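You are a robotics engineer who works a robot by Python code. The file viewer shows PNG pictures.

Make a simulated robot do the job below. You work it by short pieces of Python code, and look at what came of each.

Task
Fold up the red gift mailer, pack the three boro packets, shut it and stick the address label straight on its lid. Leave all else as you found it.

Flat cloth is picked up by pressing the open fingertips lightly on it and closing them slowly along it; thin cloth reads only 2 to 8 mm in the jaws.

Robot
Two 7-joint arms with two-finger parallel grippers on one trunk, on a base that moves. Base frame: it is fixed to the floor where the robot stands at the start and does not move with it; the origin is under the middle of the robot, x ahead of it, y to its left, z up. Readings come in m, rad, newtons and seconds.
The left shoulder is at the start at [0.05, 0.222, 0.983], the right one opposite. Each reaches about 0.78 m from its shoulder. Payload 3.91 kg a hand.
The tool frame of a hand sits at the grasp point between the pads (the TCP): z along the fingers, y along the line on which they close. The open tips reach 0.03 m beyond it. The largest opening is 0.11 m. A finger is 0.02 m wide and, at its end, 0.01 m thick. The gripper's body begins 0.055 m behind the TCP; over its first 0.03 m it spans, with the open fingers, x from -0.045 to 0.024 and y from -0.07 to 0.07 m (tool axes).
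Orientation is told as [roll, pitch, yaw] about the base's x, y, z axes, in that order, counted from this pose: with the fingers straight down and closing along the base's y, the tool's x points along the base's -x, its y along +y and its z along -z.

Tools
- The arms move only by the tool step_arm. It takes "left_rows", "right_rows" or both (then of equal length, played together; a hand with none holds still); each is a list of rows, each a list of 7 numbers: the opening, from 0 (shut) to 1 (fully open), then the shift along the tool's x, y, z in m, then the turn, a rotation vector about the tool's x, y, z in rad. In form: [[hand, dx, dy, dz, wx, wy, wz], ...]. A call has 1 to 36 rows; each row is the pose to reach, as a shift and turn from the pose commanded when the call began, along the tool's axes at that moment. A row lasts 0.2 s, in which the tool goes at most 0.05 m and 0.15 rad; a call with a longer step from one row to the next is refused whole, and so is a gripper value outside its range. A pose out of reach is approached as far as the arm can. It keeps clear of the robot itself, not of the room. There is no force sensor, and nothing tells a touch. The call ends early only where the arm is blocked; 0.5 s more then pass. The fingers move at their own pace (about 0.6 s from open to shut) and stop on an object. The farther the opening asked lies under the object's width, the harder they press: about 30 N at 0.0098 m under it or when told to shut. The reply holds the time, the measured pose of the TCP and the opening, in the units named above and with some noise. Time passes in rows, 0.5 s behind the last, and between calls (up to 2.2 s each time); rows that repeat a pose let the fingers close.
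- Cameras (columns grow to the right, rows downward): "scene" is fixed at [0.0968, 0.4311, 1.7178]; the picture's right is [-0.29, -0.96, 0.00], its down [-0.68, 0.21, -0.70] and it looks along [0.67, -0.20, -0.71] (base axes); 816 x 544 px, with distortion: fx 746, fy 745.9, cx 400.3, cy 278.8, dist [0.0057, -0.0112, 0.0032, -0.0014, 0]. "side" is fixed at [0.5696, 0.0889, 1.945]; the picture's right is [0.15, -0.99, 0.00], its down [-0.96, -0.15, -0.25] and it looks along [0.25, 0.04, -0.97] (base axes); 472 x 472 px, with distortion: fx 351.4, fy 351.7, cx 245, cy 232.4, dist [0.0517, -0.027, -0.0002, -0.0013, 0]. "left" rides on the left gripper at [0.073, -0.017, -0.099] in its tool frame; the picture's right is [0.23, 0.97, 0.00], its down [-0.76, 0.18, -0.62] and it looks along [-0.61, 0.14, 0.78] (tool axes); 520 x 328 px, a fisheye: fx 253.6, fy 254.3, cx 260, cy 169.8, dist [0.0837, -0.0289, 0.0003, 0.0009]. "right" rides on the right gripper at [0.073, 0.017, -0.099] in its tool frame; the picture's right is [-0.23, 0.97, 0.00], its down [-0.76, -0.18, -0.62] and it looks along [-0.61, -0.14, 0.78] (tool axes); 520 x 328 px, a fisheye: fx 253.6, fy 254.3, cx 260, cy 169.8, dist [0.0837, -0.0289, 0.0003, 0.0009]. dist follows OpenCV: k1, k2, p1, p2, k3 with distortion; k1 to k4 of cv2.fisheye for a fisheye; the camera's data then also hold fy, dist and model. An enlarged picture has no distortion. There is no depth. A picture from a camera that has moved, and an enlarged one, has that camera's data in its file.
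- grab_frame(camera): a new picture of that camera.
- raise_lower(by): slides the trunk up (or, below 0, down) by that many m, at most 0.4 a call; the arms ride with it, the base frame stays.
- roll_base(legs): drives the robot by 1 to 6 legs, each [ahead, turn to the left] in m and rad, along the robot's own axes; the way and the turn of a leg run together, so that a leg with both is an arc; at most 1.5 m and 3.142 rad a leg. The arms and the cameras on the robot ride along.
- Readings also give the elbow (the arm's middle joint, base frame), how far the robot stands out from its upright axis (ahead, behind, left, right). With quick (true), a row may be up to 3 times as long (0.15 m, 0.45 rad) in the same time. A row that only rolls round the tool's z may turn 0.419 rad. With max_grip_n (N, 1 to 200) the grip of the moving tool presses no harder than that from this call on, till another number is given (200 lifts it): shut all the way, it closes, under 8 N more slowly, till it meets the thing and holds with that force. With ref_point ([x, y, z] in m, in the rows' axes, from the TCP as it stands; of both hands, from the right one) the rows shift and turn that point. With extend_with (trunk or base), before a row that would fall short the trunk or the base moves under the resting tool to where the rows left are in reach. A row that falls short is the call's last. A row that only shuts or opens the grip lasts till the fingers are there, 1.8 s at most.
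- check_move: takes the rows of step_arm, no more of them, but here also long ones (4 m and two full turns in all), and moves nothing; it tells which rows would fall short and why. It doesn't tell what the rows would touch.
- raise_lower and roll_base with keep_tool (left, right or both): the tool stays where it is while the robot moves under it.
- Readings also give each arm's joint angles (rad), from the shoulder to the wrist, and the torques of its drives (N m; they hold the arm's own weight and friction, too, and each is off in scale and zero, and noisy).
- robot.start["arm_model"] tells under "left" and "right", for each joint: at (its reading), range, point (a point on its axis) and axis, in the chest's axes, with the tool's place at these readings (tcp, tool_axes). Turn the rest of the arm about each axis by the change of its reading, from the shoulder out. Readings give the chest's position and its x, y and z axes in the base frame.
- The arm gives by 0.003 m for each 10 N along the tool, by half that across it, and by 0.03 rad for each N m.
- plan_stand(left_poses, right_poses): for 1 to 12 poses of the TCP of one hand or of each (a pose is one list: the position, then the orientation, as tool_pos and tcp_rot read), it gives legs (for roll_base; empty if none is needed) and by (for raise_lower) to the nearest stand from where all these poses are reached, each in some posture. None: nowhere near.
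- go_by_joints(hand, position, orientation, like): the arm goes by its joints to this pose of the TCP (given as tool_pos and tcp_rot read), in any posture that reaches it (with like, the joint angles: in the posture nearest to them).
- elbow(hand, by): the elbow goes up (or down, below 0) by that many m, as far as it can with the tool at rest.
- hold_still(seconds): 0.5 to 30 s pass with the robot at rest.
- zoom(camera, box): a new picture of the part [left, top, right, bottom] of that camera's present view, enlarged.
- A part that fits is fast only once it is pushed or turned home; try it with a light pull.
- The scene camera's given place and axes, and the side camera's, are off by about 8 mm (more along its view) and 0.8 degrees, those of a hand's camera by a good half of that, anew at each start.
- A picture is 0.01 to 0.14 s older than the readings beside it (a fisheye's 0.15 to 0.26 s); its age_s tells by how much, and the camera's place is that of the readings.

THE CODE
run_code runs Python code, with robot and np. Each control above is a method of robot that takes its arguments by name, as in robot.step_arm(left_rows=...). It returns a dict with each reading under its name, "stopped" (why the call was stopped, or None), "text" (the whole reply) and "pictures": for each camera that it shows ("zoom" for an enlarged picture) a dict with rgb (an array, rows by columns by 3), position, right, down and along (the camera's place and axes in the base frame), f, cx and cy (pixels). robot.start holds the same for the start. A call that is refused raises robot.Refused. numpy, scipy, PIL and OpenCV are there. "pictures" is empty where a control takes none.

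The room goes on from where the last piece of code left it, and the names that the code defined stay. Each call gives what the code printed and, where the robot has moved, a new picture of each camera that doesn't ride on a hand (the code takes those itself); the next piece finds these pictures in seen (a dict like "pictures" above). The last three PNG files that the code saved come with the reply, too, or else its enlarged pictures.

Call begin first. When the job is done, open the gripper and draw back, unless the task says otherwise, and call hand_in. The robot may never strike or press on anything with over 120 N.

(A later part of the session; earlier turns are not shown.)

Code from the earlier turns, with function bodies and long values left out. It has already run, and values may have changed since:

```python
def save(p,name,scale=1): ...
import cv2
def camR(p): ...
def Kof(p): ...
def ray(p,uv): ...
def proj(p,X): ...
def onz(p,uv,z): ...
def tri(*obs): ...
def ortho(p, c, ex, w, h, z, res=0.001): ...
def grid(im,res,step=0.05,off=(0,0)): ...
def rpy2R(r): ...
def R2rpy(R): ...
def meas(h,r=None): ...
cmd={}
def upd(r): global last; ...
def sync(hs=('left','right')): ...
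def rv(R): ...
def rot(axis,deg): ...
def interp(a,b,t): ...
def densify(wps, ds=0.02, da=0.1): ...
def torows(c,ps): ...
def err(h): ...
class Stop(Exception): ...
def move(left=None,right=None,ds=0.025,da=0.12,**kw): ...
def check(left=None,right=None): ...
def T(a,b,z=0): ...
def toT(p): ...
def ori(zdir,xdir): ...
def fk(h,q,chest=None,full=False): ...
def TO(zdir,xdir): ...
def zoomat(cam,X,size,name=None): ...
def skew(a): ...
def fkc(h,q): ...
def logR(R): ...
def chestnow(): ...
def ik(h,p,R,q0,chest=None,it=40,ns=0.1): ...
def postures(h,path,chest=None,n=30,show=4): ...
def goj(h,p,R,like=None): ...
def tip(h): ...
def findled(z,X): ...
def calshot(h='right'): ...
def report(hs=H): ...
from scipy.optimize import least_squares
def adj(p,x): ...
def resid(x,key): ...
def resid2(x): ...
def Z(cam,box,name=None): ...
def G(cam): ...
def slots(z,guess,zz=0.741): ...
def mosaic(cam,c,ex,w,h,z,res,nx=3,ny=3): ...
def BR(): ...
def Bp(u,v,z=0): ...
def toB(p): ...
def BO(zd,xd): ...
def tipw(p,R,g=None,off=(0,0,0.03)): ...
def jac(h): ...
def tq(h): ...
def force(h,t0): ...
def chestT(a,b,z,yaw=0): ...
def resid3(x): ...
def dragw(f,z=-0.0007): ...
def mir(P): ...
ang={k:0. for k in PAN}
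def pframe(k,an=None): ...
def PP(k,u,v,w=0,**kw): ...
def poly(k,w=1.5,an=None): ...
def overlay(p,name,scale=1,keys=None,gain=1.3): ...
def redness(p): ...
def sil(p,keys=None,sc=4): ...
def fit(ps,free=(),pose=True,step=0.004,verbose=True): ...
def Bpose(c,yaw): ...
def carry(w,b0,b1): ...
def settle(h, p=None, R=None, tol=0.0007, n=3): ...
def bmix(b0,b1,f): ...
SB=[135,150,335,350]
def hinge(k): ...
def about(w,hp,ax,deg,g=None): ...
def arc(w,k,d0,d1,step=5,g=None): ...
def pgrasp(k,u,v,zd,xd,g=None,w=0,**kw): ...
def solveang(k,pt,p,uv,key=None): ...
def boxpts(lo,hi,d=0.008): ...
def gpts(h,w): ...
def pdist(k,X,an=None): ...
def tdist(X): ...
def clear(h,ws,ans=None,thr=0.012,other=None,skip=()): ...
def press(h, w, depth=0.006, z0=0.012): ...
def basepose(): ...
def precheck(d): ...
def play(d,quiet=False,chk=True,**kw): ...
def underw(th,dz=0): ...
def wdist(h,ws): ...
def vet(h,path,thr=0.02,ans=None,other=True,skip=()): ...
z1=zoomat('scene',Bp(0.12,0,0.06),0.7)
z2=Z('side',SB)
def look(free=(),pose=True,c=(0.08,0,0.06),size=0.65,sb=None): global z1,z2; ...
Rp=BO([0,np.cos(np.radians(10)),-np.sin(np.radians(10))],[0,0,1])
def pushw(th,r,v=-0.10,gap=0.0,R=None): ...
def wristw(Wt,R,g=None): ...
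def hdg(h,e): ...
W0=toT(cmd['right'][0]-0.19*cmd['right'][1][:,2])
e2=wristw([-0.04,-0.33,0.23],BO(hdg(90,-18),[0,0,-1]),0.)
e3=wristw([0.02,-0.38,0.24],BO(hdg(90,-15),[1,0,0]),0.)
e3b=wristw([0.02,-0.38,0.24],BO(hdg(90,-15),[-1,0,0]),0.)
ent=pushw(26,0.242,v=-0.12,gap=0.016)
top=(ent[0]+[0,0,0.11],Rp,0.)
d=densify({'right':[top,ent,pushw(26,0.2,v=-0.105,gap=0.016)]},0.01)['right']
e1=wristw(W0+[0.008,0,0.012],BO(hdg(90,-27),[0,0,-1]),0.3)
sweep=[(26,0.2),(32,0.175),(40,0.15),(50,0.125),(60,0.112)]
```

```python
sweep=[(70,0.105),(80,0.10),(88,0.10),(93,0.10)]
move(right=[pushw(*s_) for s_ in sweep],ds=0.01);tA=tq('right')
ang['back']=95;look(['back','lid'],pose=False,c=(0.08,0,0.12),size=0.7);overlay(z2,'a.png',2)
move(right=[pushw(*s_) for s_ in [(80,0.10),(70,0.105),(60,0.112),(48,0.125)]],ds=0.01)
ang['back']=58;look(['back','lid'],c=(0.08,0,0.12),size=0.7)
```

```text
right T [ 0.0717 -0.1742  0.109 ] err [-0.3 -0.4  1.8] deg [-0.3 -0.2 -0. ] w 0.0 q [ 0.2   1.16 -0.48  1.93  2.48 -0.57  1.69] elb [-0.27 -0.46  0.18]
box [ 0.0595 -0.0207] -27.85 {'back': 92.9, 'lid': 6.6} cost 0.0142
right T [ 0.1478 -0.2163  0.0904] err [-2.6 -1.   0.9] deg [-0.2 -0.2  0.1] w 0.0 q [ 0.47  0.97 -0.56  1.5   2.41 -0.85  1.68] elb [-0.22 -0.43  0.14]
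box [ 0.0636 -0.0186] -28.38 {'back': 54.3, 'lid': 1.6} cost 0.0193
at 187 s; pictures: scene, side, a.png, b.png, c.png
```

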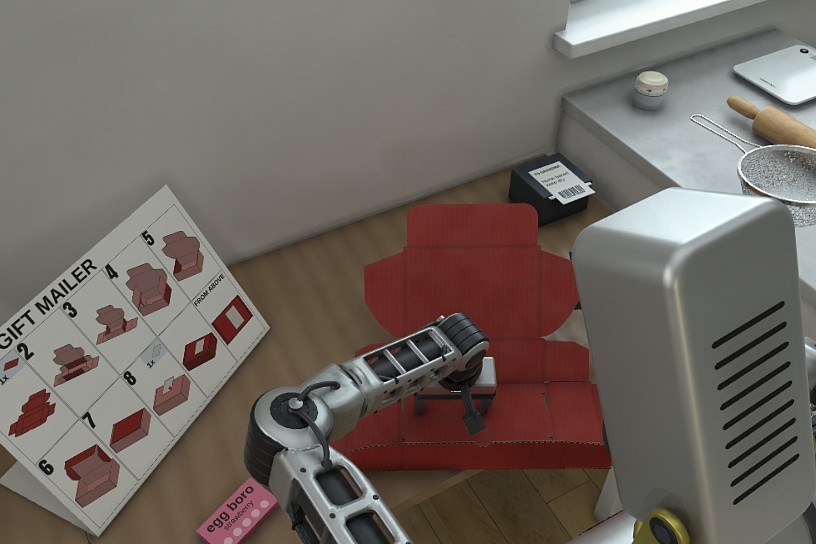

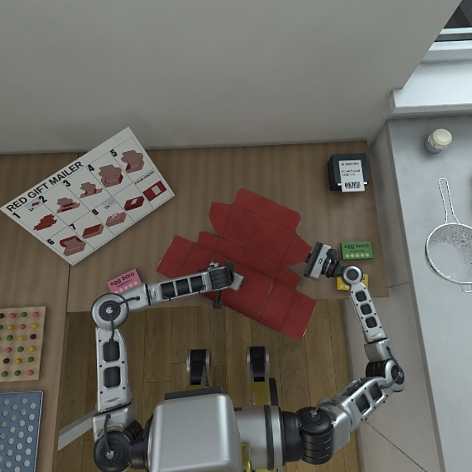

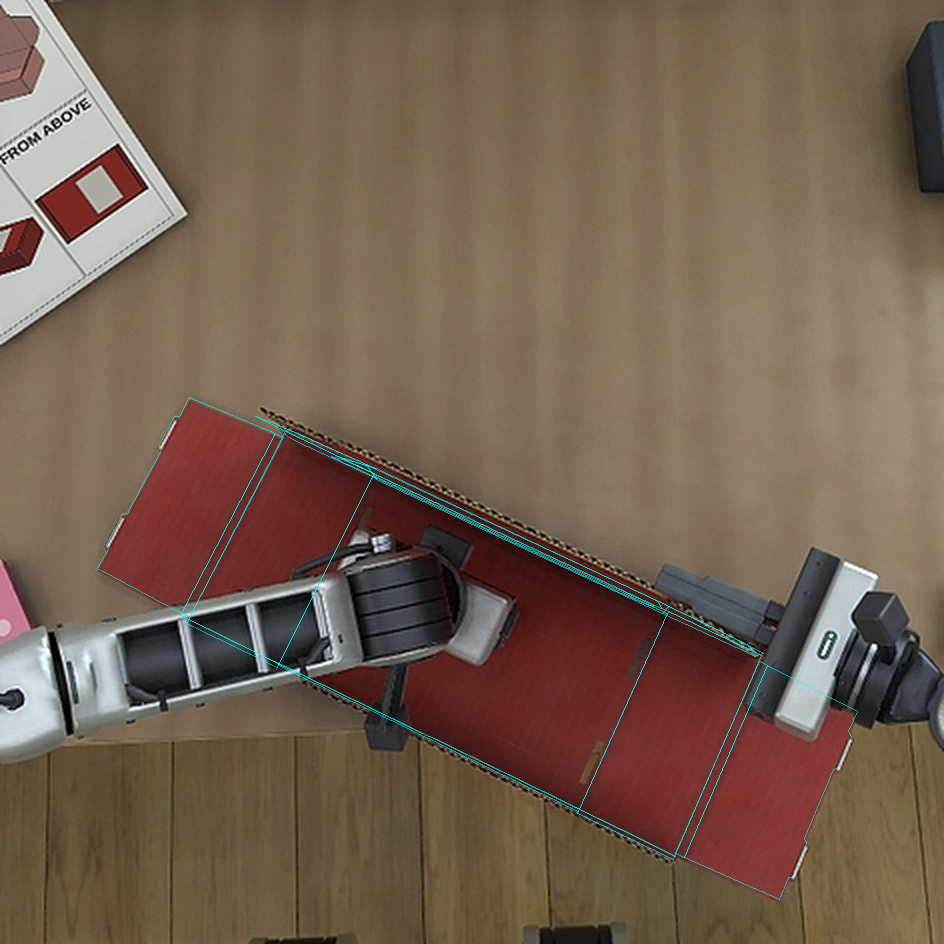

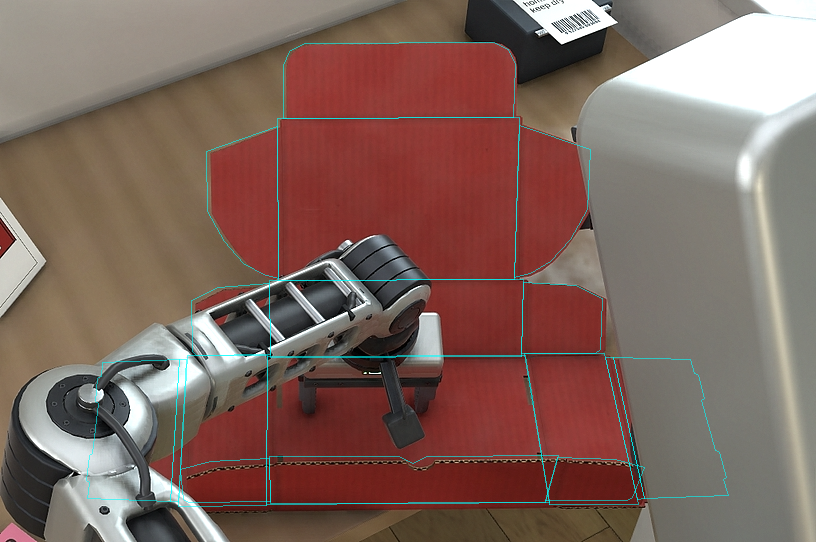

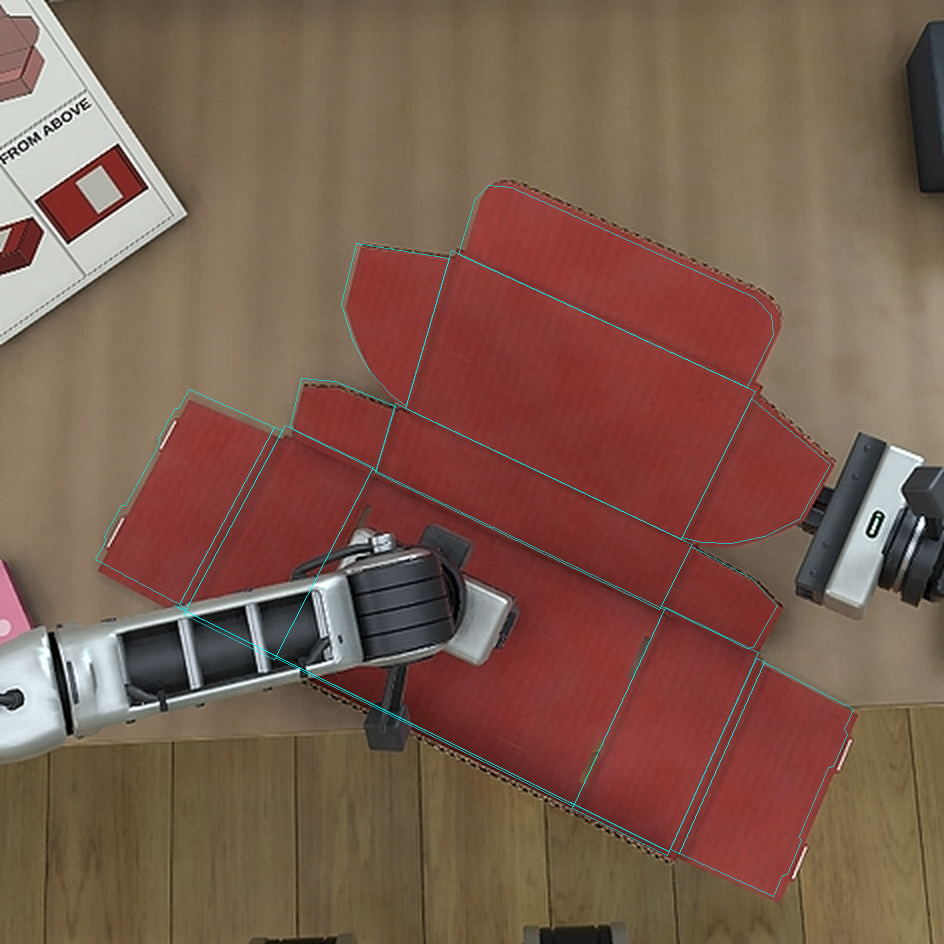

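```python
box={'c':np.array([0.0595,-0.0207]),'yaw':-27.85};ang.update(back=52,lid=0,front=86)
def winghold(sg,v=0.172,tilt=30,g=0.95,u=0.0):
    t=np.radians(tilt);R=BO([0,-sg*np.sin(t),-np.cos(t)],[0,sg,0])
    return tipw(Bp(u,sg*v,0.003+0.009*np.sin(t)),R,g)
hl=winghold(1)
clear('left',[hl]*8,[{'back':t,'lid':5} for t in np.linspace(90,142,8)],thr=0.025)
move(left=[(cmd['left'][0]+[0,0,0.015],None)],ds=0.005,quiet=True)
path=[(cmd['left'][0]+[0,0,0.10],None),(hl[0]+[0,0,0.10],hl[1],hl[2]),(hl[0]+[0,0,0.012],hl[1])]
if vet('left',path):
    move(left=path,quiet=True);press('left',hl,0.008)
sweep=[(60,0.112),(70,0.105),(80,0.10),(90,0.095),(100,0.092),(110,0.09),(120,0.09),(130,0.09),(138,0.09)]
ws=[pushw(*s_) for s_ in sweep]
clear('right',ws,[{'back':s_[0]} for s_ in sweep],thr=0.02);print(wdist('right',ws))
look(pose=False,c=(0.05,0,0.1),size=0.7)
```

```text
left fing+/ebL -1mm@3; fing+/outL -0mm@0; fing-/outL -0mm@0; fing+/table 2mm@0; fing-/table 2mm@0; body/flL 5mm@5; fing+/spL 9mm@0; fing-/spL 9mm@0; fing-/efL 10mm@0; fing+/inL 15mm@0; fing-/inL 15mm@0
wrist dist 0.431..0.515 19 | left fing-/efL 11mm@18; fing+/outL 12mm@18; fing-/outL 12mm@18; fing+/table 14mm@18; fing-/table 14mm@18; fing+/spL 16mm@18; fing-/spL 16mm@18; fing+/ebL 18mm@18
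  reach ok
left press F [-5.2  3.5 20. ] tip [-0.0006  0.1725  0.0079]
left T [0.1466 0.1456 0.0338] err [-0.3  0.9  8.3] deg [-0.4  0.1  0.1] w 0.1049 q [ 1.34  0.5  -1.5   1.1   1.94 -1.4  -1.53] elb [-0.05  0.38  0.23]
right fing-/flR -1mm@4; fing-/lid -1mm@0; fing+/flR 2mm@0; fing+/lid 6mm@8; body/ebR 7mm@8; body/flR 7mm@8; fing-/back 10mm@5; fing+/back 12mm@6; fing-/ebR 14mm@5; fing+/ebR 15mm@8
wrist dist 0.329..0.431
at 194 s; pictures: scene, side, b.png, c.png
```

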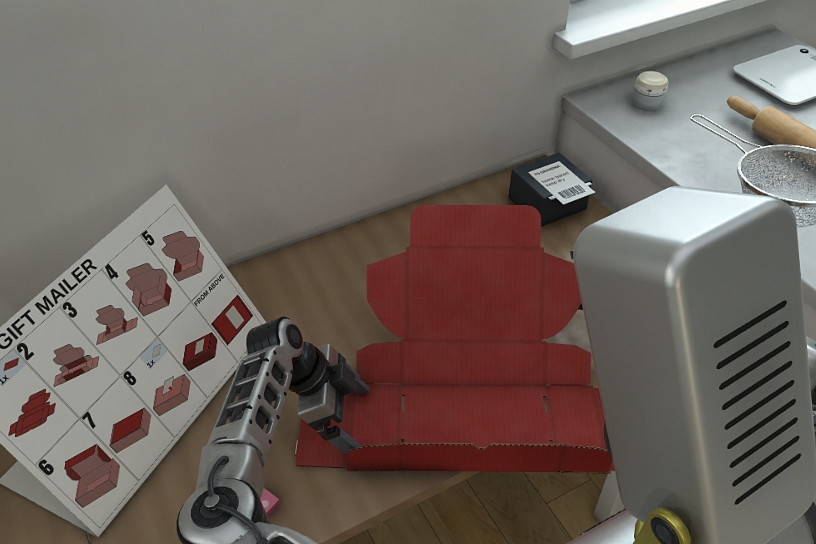

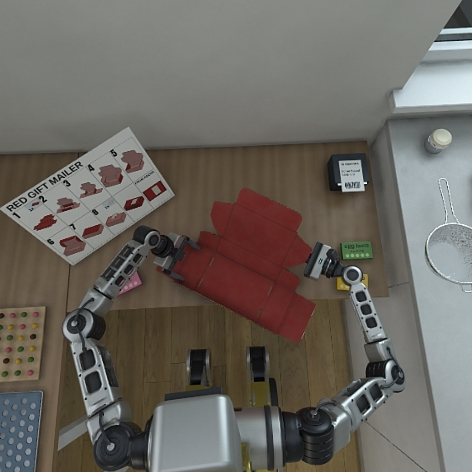

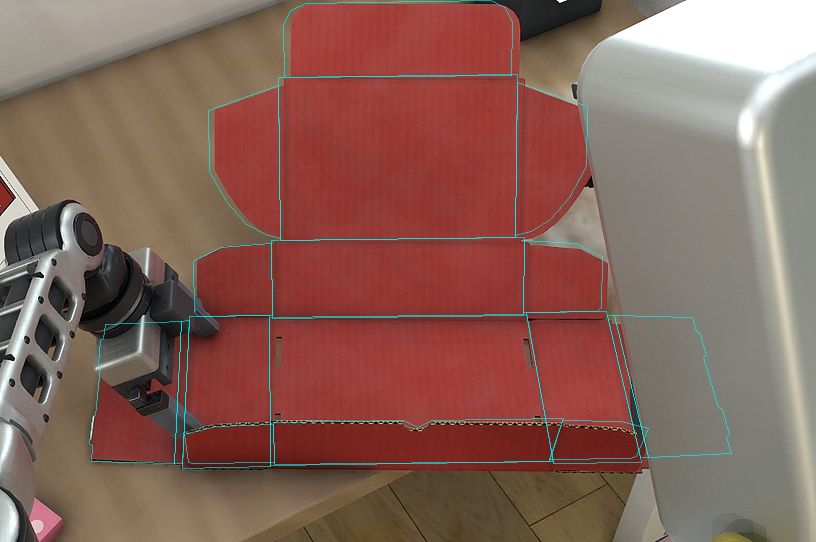

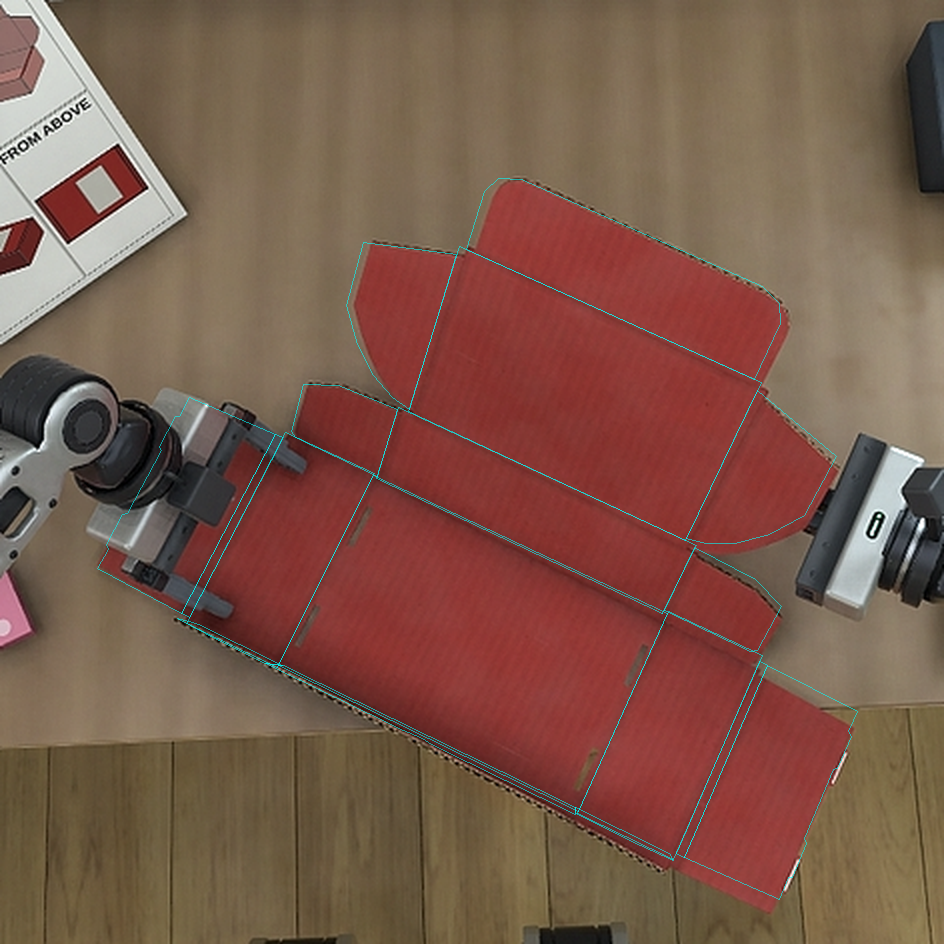

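```python
move(left=[(cmd['left'][0]+[0,0,0.018],None)],ds=0.005,quiet=True)
box={'c':np.array([0.056,-0.022]),'yaw':-29.5};z2=Z('side',SB);fit([z2],['back'],step=0.002)
hl=winghold(1,v=0.207,tilt=25)
clear('left',[hl]*8,[{'back':t,'lid':5} for t in np.linspace(90,142,8)],thr=0.025)
press('left',hl,0.007)
look(['back'],c=(0.05,0,0.1),size=0.7)
```

```text
box [ 0.0581 -0.019 ] -29.73 {'back': 52.3} cost 0.0174
left fing+/inL -0mm@0; fing-/inL -0mm@0; fing+/table 3mm@0; fing-/table 3mm@0; fing-/spL 7mm@0; fing+/spL 7mm@0; fing+/ebL 10mm@7; fing-/outL 10mm@0; fing+/outL 10mm@0; fing-/efL 17mm@0
left press F [-4.6  1.8 18.3] tip [0.0005 0.2074 0.0064]
left T [0.1676 0.1719 0.0335] err [0.6 0.2 6.5] deg [-0.2  0.  -0. ] w 0.1048 q [ 1.37  0.48 -1.52  0.99  1.89 -1.45 -1.62] elb [-0.05  0.37  0.24]
box [ 0.0589 -0.0191] -29.85 {'back': 52.8} cost 0.0172
at 197 s; pictures: scene, side, b.png, c.png
```

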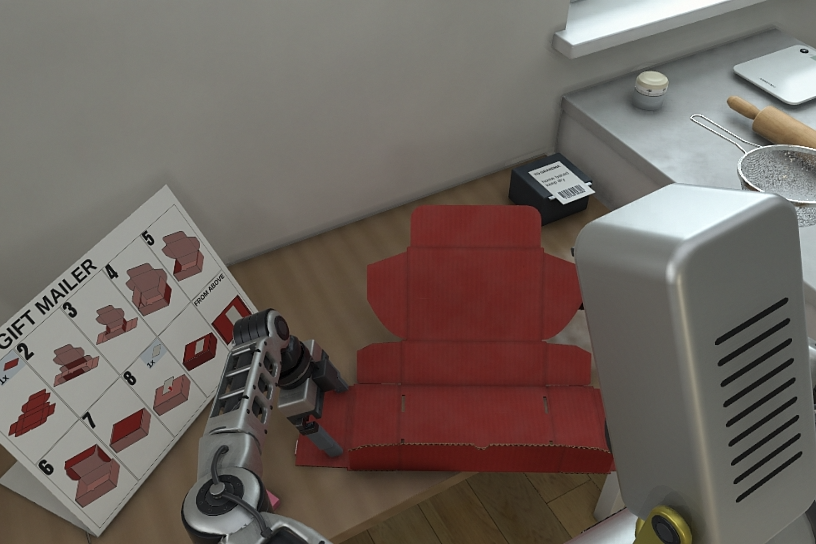

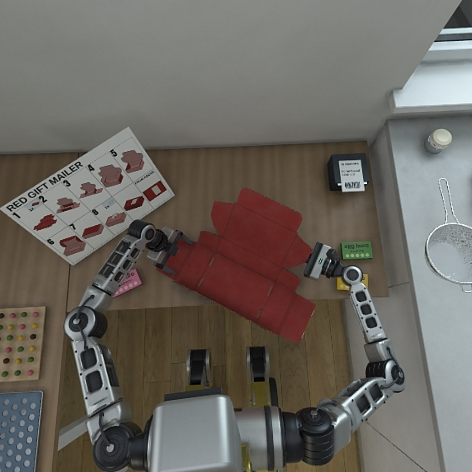

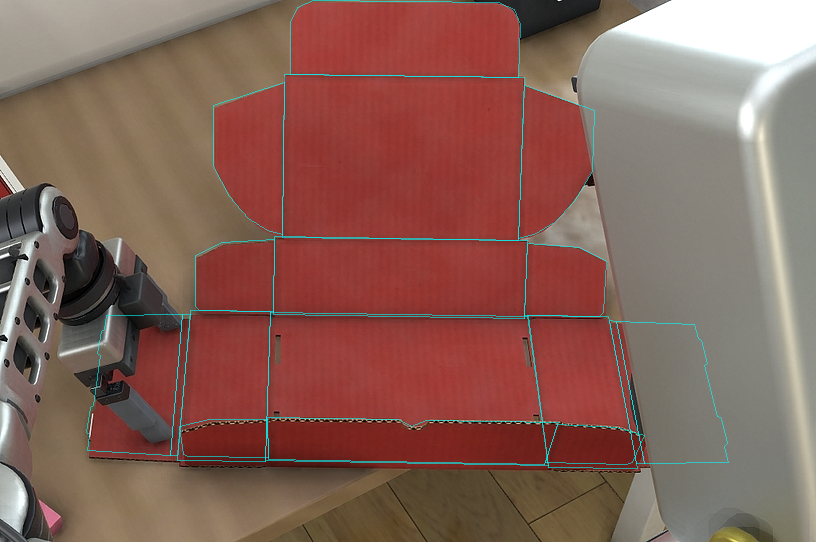

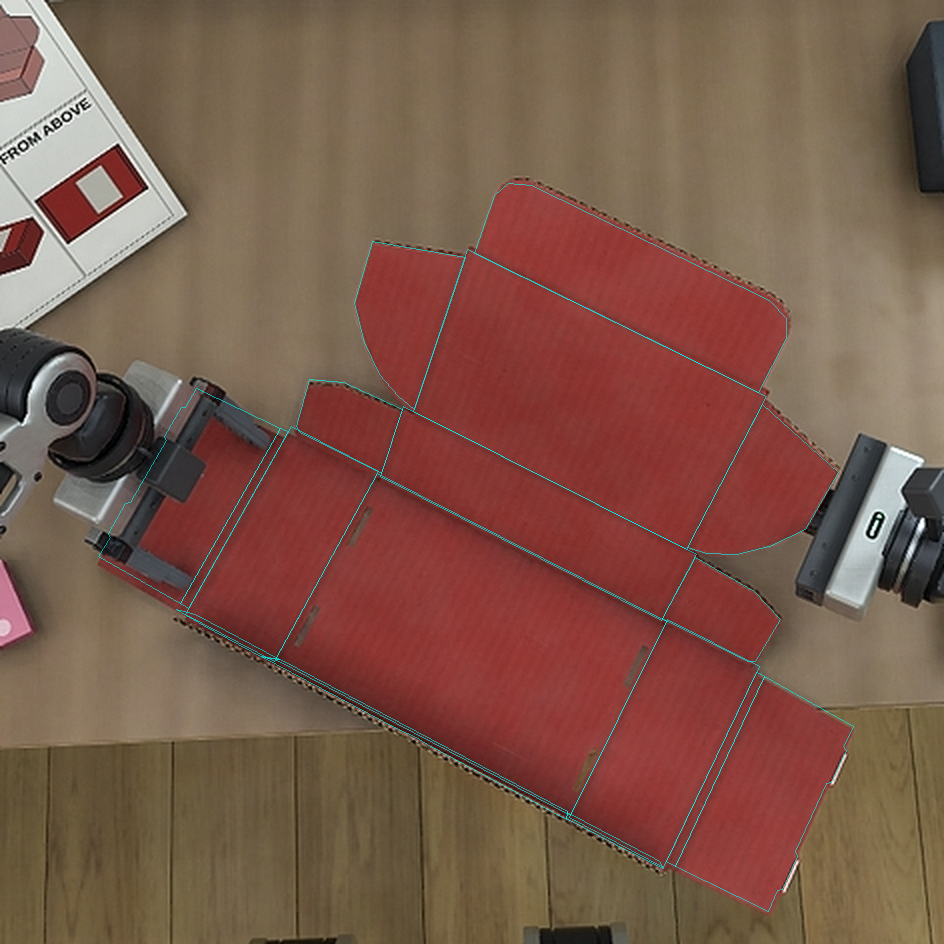

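```python
def fitpts(obs,free=(),pose=True,verbose=True):
    x0=np.r_[(list(box['c'])+[box['yaw']]) if pose else [],[ang[k] for k in free]];n0=3 if pose else 0
    def setx(x):
        if pose: box['c']=x[:2].copy();box['yaw']=float(x[2])
        for k,v in zip(free,x[n0:]): ang[k]=float(v)
    def res(x):
        setx(x);o=[]
        for k,pt,p,uv in obs:
            X=PP(k,*pt);o+=list((proj(p,X)[0]-np.array(uv))/p['f']*np.linalg.norm(X-p['position'])*1000)
        return np.r_[o,(x-x0)*1e-2]
    r=least_squares(res,x0,x_scale=np.r_[[0.001,0.001,0.3][:n0],[1.]*len(free)]);setx(r.x)
    if verbose: print('box',box['c'],round(box['yaw'],2),{k:round(ang[k],1) for k in free},'res mm',r.fun[:2*len(obs)].round(1))
def slotobs(z):
    rd=redness(z);n,lab,st,ce=cv2.connectedComponentsWithStats((rd<0.22).astype(np.uint8));obs=[]
    sc=z['f']/np.linalg.norm(Bp(0,0)-z['position'])
    for u in (-40,40):
        for v in (-112,112):
            q=proj(z,PP('base',u,v,0.5))[0];c=[i for i in range(1,n) if np.linalg.norm(ce[i]-q)<0.015*sc and 0.026*sc<np.hypot(st[i,2],st[i,3])<0.039*sc]
            if c: obs.append(('base',(u,v,0.5),z,ce[c[0]]))
    return obs
def fitslots():
    global z3
    z3=zoomat('side',Bp(0,0),0.36);o=slotobs(z3);print(len(o),'slots',end=' ')
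    if len(o)>=2: fitpts(o)
fitslots()
Rp=BO([0,np.cos(np.radians(10)),-np.sin(np.radians(10))],[0,0,1])
sweep=[(60,0.112),(70,0.105),(80,0.10),(90,0.095),(100,0.092),(110,0.09),(120,0.09)]
move(right=[pushw(*s_) for s_ in sweep],ds=0.008)
ang.update(back=120,lid=4);look(pose=False,c=(0.0,0,0.1),size=0.7);report(['left'])
```

```text
4 slots box [ 0.0545 -0.0185] -29.42 {} res mm [ 0.5 -0.4 -0.  -0.3 -0.   0.6 -0.4  0.1]
right T [ 0.0272 -0.154   0.0934] err [-2.1 -1.1  1.5] deg [-0.1 -0.  -0.1] w 0.0 q [-0.07  1.17 -0.34  2.09  2.45 -0.44  1.64] elb [-0.31 -0.47  0.17]
left T [0.1676 0.1714 0.0335] err [ 0.6 -0.3  6.5] deg [-0.3  0.1 -0.9] w 0.1049 q [ 1.37  0.47 -1.52  0.99  1.89 -1.46 -1.64] elb [-0.05  0.37  0.24]
at 201 s; pictures: scene, side, b.png, c.png
```

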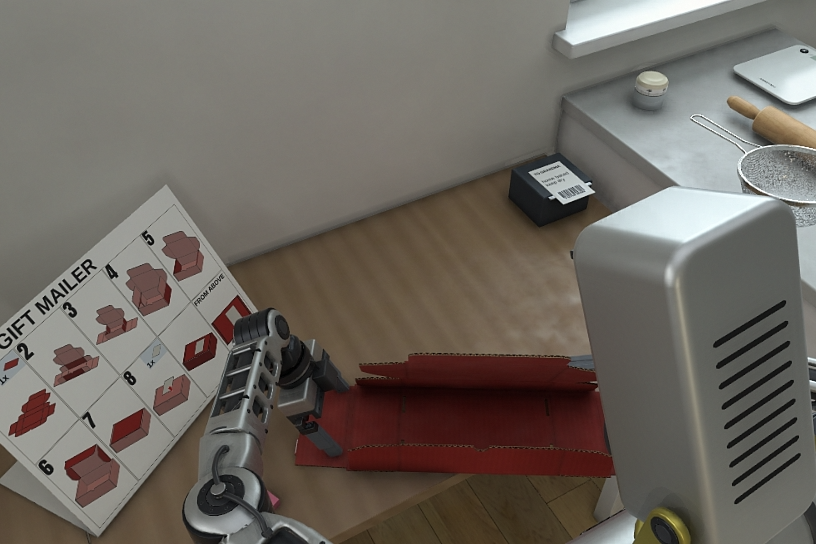

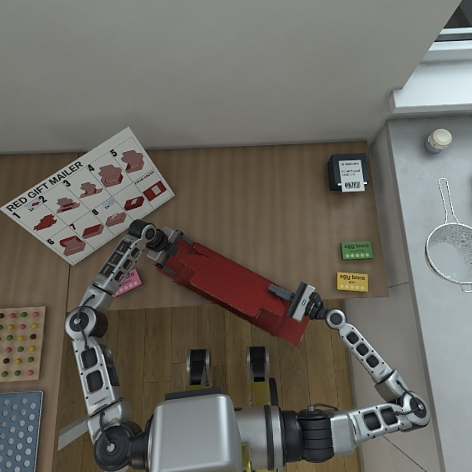

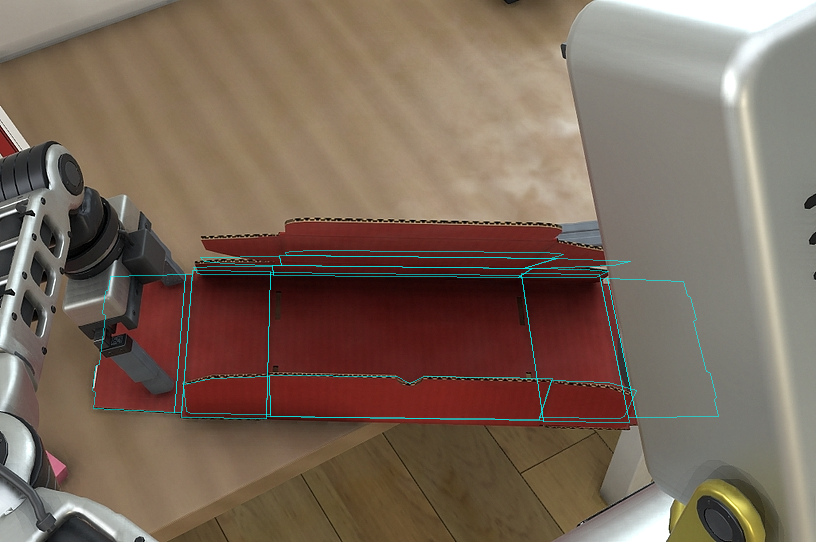

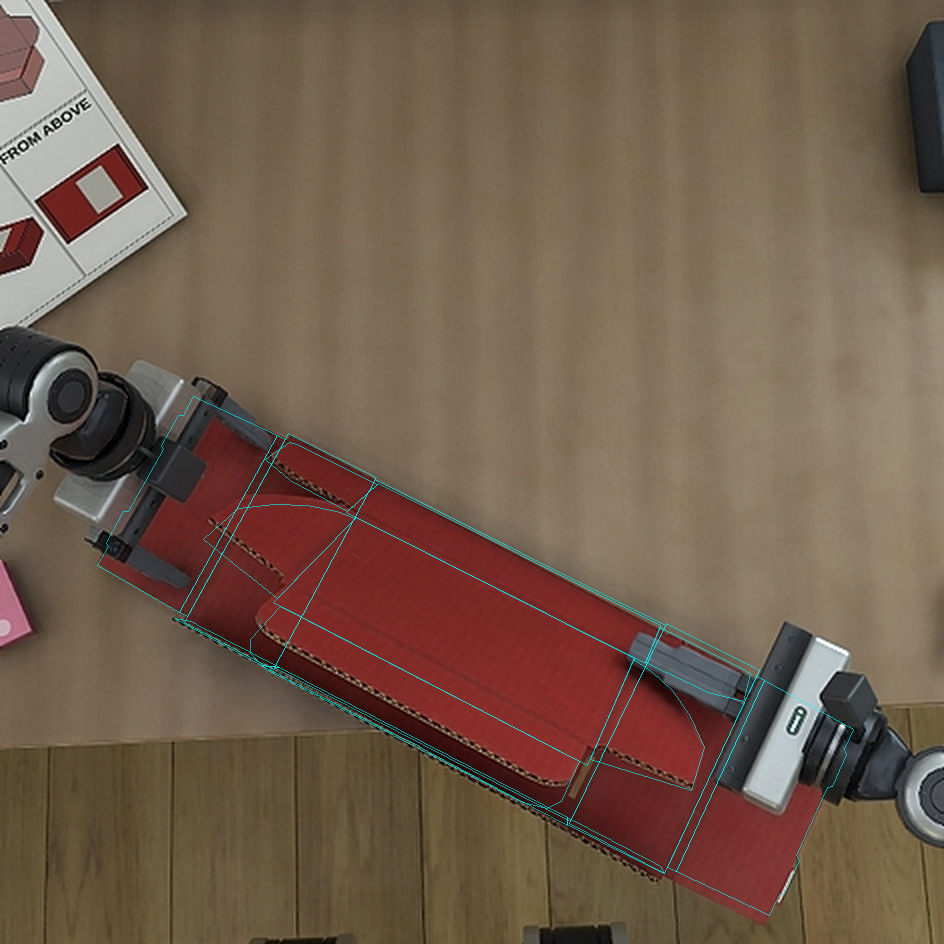

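```python
Rp=BO([-0.08,np.cos(np.radians(12)),-np.sin(np.radians(12))],[0,0,1])
sweep=[(128,0.088),(135,0.088),(142,0.088)]
clear('right',[pushw(*s_) for s_ in sweep],[{'back':s_[0]-3} for s_ in sweep],thr=0.015)
move(right=[pushw(*s_) for s_ in sweep]+[None]*3,ds=0.008)
ang.update(back=139,lid=4);look(pose=False,c=(0.0,0,0.1),size=0.7);overlay(z2,'a.png',2);report(['left'])
move(right=[pushw(*s_) for s_ in [(130,0.088),(120,0.09),(105,0.09),(90,0.095),(76,0.1)]],ds=0.01)
fitslots();ang.update(back=90,lid=0);look(pose=False,c=(0.04,0,0.13),size=0.7)
```

```text
right fing-/flR -1mm@1; fing-/lid -1mm@0; fing+/lid 2mm@2; fing+/flR 3mm@2; body/ebR 4mm@2; fing+/back 7mm@2; fing-/back 8mm@0; body/flR 10mm@0; fing+/ebR 11mm@2; fing-/ebR 12mm@0
right T [ 0.0067 -0.1414  0.076 ] err [-0.5 -1.2  2.4] deg [-0.1 -0.4 -0.3] w 0.0 q [-0.07  1.17 -0.39  2.1   2.41 -0.48  1.62] elb [-0.3  -0.47  0.17]
left T [0.1677 0.1714 0.0335] err [ 0.7 -0.4  6.5] deg [-0.3  0.1 -0.9] w 0.1049 q [ 1.37  0.47 -1.52  0.99  1.89 -1.46 -1.64] elb [-0.05  0.37  0.24]
right T [ 0.0892 -0.1869  0.1034] err [-2.7  1.   1.8] deg [-0.1 -0.2 -0.1] w 0.0 q [ 0.28  1.09 -0.46  1.79  2.38 -0.74  1.76] elb [-0.26 -0.46  0.16]
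4 slots box [ 0.0506 -0.0169] -30.58 {} res mm [ 0.4 -0.2  0.1 -0.6 -0.   0.5 -0.5  0.3]
at 206 s; pictures: scene, side, a.png, b.png, c.png
```

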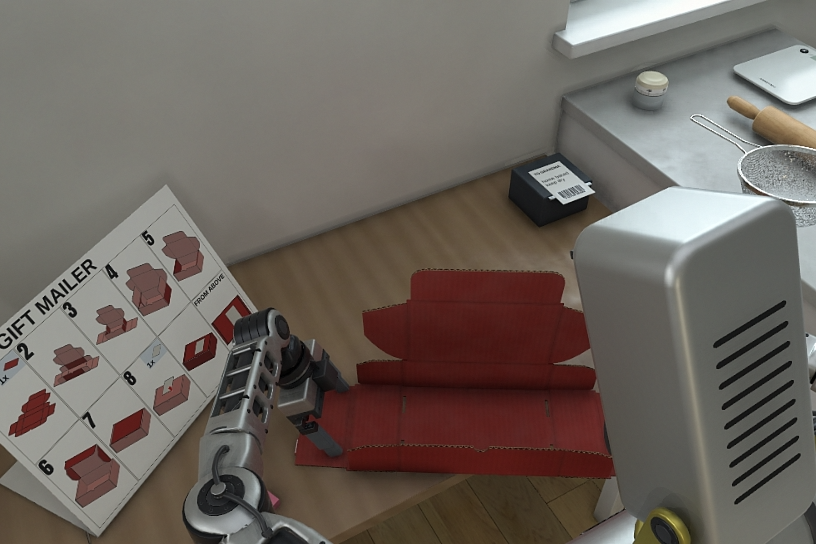

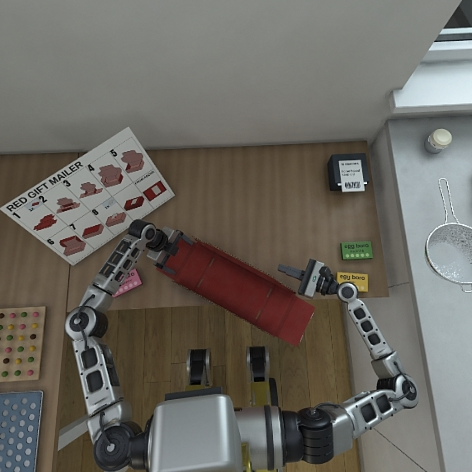

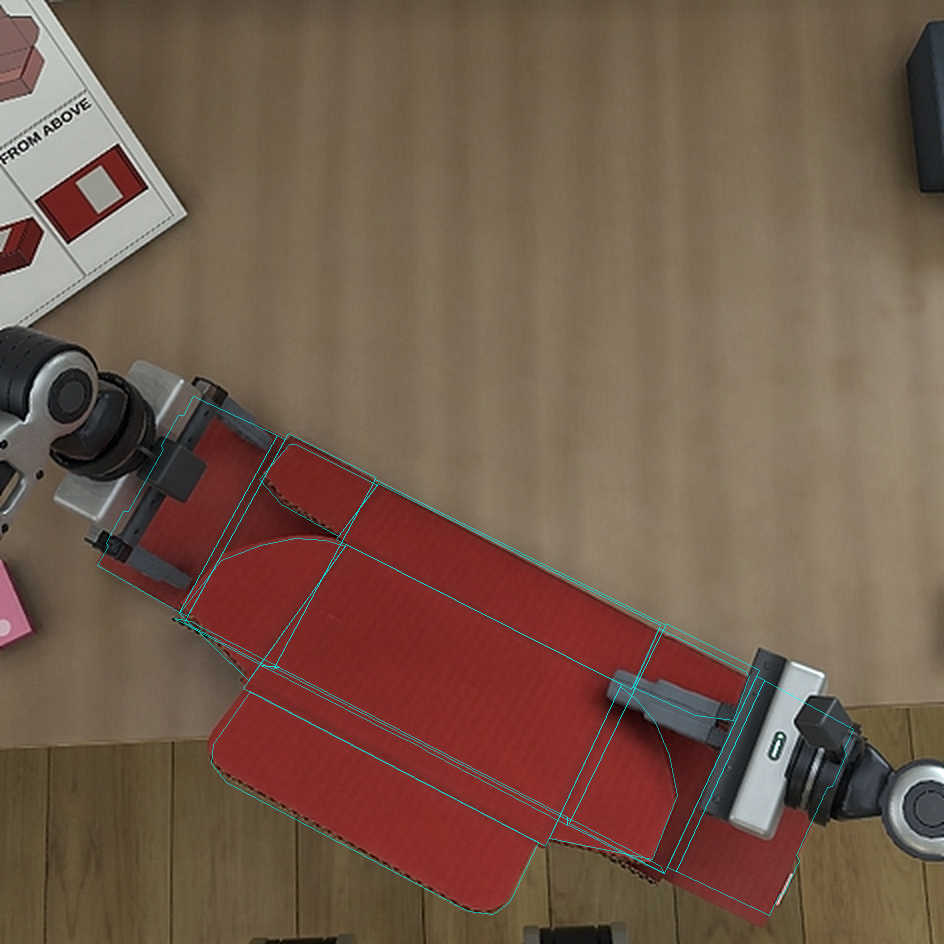

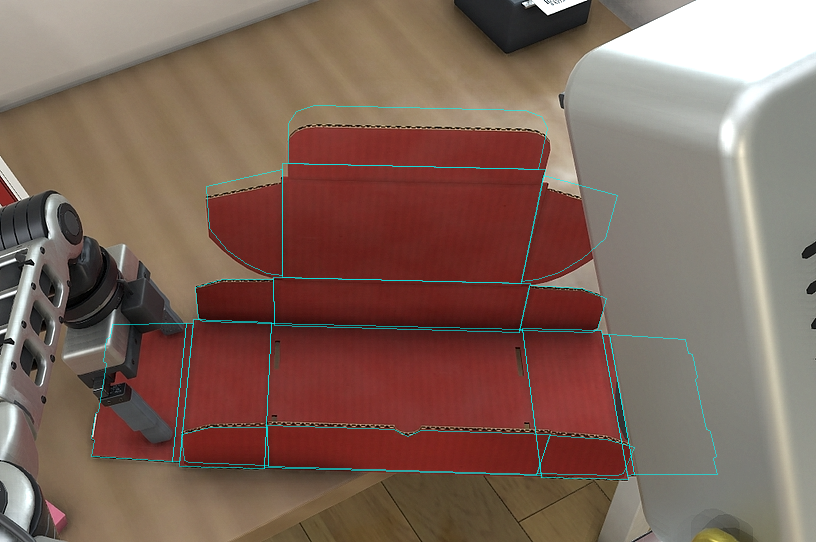

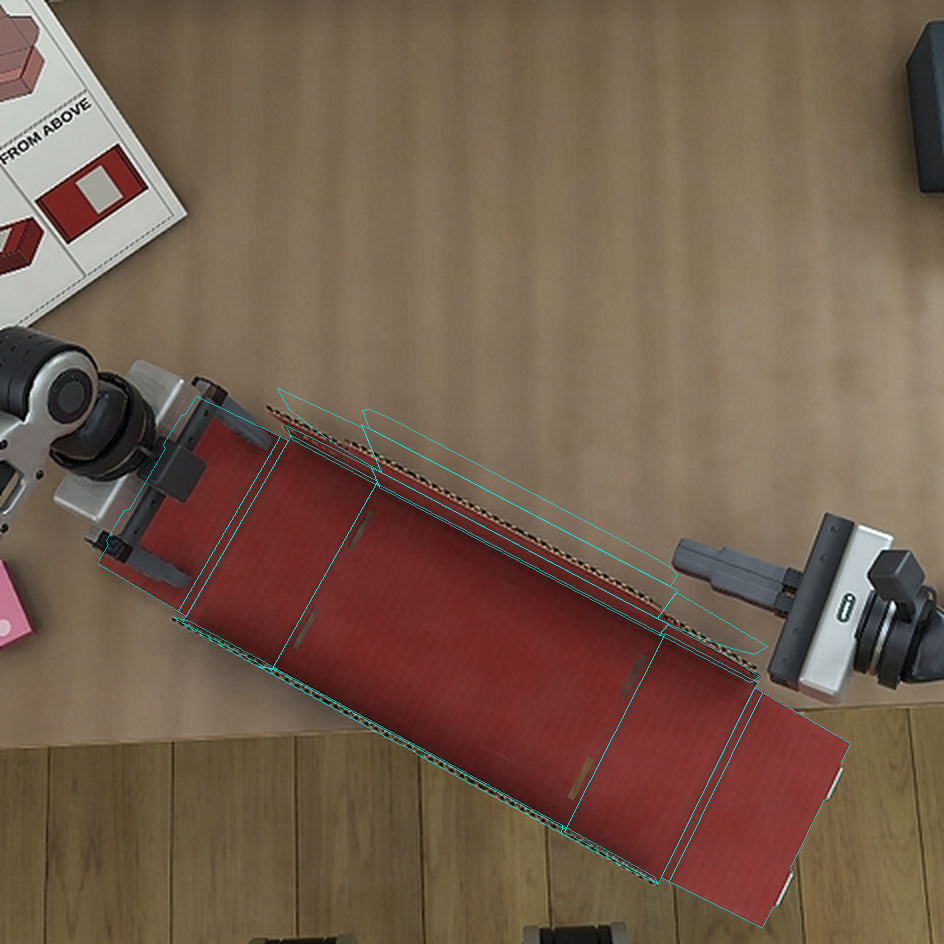

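```python
ang['flR']=8
fitpts([('flL',(269,170.7,0),z1,(207,197)),('flL',(269,170.7,0),z2,(267/2,407/2)),('flR',(269,-170.7,0),z2,(756/2,676/2)),('ebL',(131,187,0),z1,(197,289)),('ebR',(131,-187,0),z1,(603,299)),('tuck',(364.5,0,0),z1,(415,128))],['back','lid','flR'],pose=False)
def touch(k,u,v,R,gap=0.0,side=-1,g=0.,**kw):
    # closed fingertip touching the panel point from the outside (side=-1) or the inside (+1)
    Rk,t=pframe(k,{**ang,**kw});n=Rk[:,2]*side;c=t+Rk@np.array([u,v,0])/1000
    sup=0.0095*abs(n@R[:,0])+0.009*abs(n@R[:,1])
    return tipw(c+n*(0.0014+sup+gap),R,g)
def earpath(k,sg,phis,hds,el=-25,r=55,z=28,gap=0):
    u=(76.5+z)*(1 if k[1]=='b' else -1)
    return [touch(k,u,sg*(115.2+r),BO(hdg(-sg*h_,el),[0,0,1]),gap=gap,**{k:p_}) for p_,h_ in zip(phis,hds)]
phis=np.arange(0,141,10);hds=np.interp(phis,[0,40,90,140],[100,95,78,62])
wsE=earpath('ebR',-1,phis,hds);stE=earpath('ebR',-1,[0],[100],gap=0.015)[0]
clear('right',wsE,[{'ebR':p_} for p_ in phis],thr=0.02,skip=('ebR',));print(wdist('right',wsE))
back=(cmd['right'][0]+BR()@[0.0,-0.06,0.0],None,0.)
vet('right',[back,stE])
print(toT(stE[0]-0.19*stE[1][:,2]))
```

```text
box [ 0.0506 -0.0169] -30.58 {'back': 92.5, 'lid': 2.9, 'flR': 5.6} res mm [-1.   0.6  0.2 -0.8 -2.2 -1.4 -1.2 -0.4  3.8 -0.   4.4  0.2]
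right body/efR -1mm@13; body/front 15mm@14; fing+/outR 15mm@10; fing+/base 15mm@10; fing-/base 15mm@10; fing-/outR 15mm@9; fing+/table 18mm@10; fing-/table 18mm@10; body/inR 19mm@10; body/spR 19mm@10; body/outR 19mm@11
wrist dist 0.255..0.388
wrist dist 0.398..0.401 6 | right fing-/ebR 14mm@5
  reach ok
[-0.0192 -0.4014  0.1235]
at 206 s; pictures: scene, side
```

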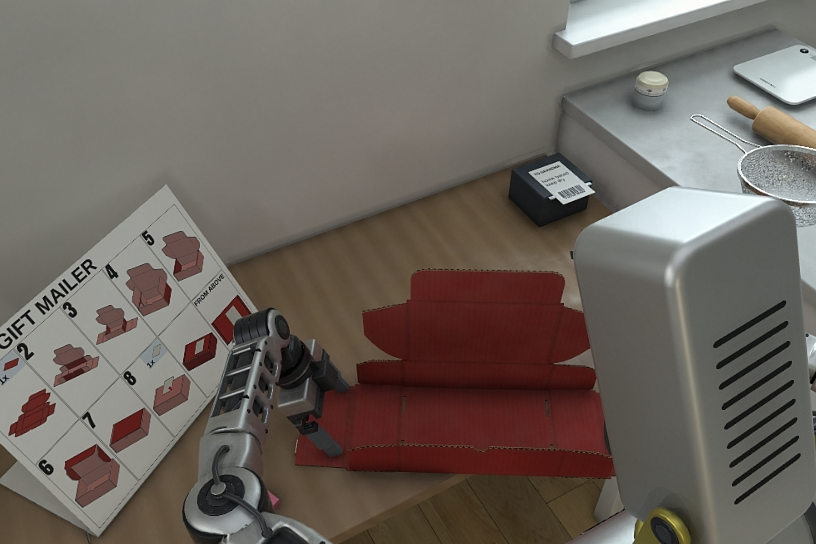

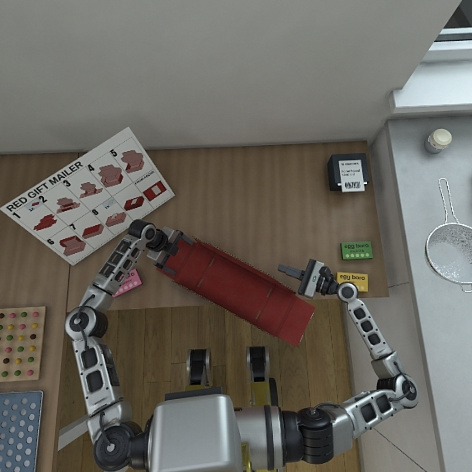

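```python
ang.update(back=92,lid=3.5)
for el in (-15,-22):
  for hE in (70,78,86):
    hds=np.interp(phis,[0,40,90,140],[100,98,88,hE]);wsE=earpath('ebR',-1,phis,hds,el=el)
    print(el,hE,end=' ');clear('right',wsE[::2],[{'ebR':p_} for p_ in phis[::2]],thr=0.014,skip=('ebR',))
```

```text
-15 70 right body/efR 1mm@7; body/inR 3mm@5; body/outR 3mm@6; body/spR 4mm@6; body/table 8mm@1
-15 78 right body/inR 3mm@5; body/outR 3mm@6; body/spR 4mm@6; body/table 8mm@1; cam/flR 12mm@7
-15 86 right body/inR 3mm@5; body/outR 3mm@6; body/spR 4mm@6; cam/flR 4mm@7; body/table 7mm@7
-22 70 right body/efR 2mm@7
-22 78 right cam/flR 7mm@7
-22 86 right cam/flR -1mm@7; body/flR 14mm@7
at 206 s; pictures: none, as the robot has not moved
```

```python
hds=np.interp(phis,[0,40,90,140],[100,98,88,77]);wsE=earpath('ebR',-1,phis,hds,el=-18,z=31)
clear('right',wsE[::2],[{'ebR':p_} for p_ in phis[::2]],thr=0.014,skip=('ebR',))
stE=earpath('ebR',-1,[0],[100],gap=0.015,el=-18,z=31)[0]
move(right=[back,stE],ds=0.02,quiet=True)
move(right=wsE+[None]*3,ds=0.008);ang['ebR']=140
look(pose=False,c=(0.03,-0.05,0.05),size=0.45);overlay(z2,'a.png',2)
move(right=wsE[::-1][1:7]+[(wsE[8][0]-0.05*wsE[8][1][:,2],None)],ds=0.012)
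ang['ebR']=88;fitslots();look(pose=False,c=(0.03,-0.05,0.05),size=0.45);overlay(z3,'c.png',2)
```

```text
right cam/flR 10mm@7; body/inR 11mm@5; body/outR 11mm@6; body/spR 11mm@6
right T [ 0.0168 -0.1234  0.0403] err [-2.2 -1.   0. ] deg [-0.1 -0.3  0.1] w 0.0 q [ 0.53  1.27 -1.25  2.23  2.35  0.21  1.76] elb [-0.26 -0.48  0.21]
right T [-0.0391 -0.2084  0.056 ] err [-3.9 -2.3  0.7] deg [-0.3 -0.  -0.1] w 0.0 q [-0.74  1.09  0.25  2.17  2.28 -0.6   1.66] elb [-0.39 -0.46  0.19]
3 slots box [ 0.0479 -0.007 ] -32.44 {} res mm [ 0.3  0.2  0.  -0.6 -0.3  0.4]
at 217 s; pictures: scene, side, a.png, b.png, c.png
```

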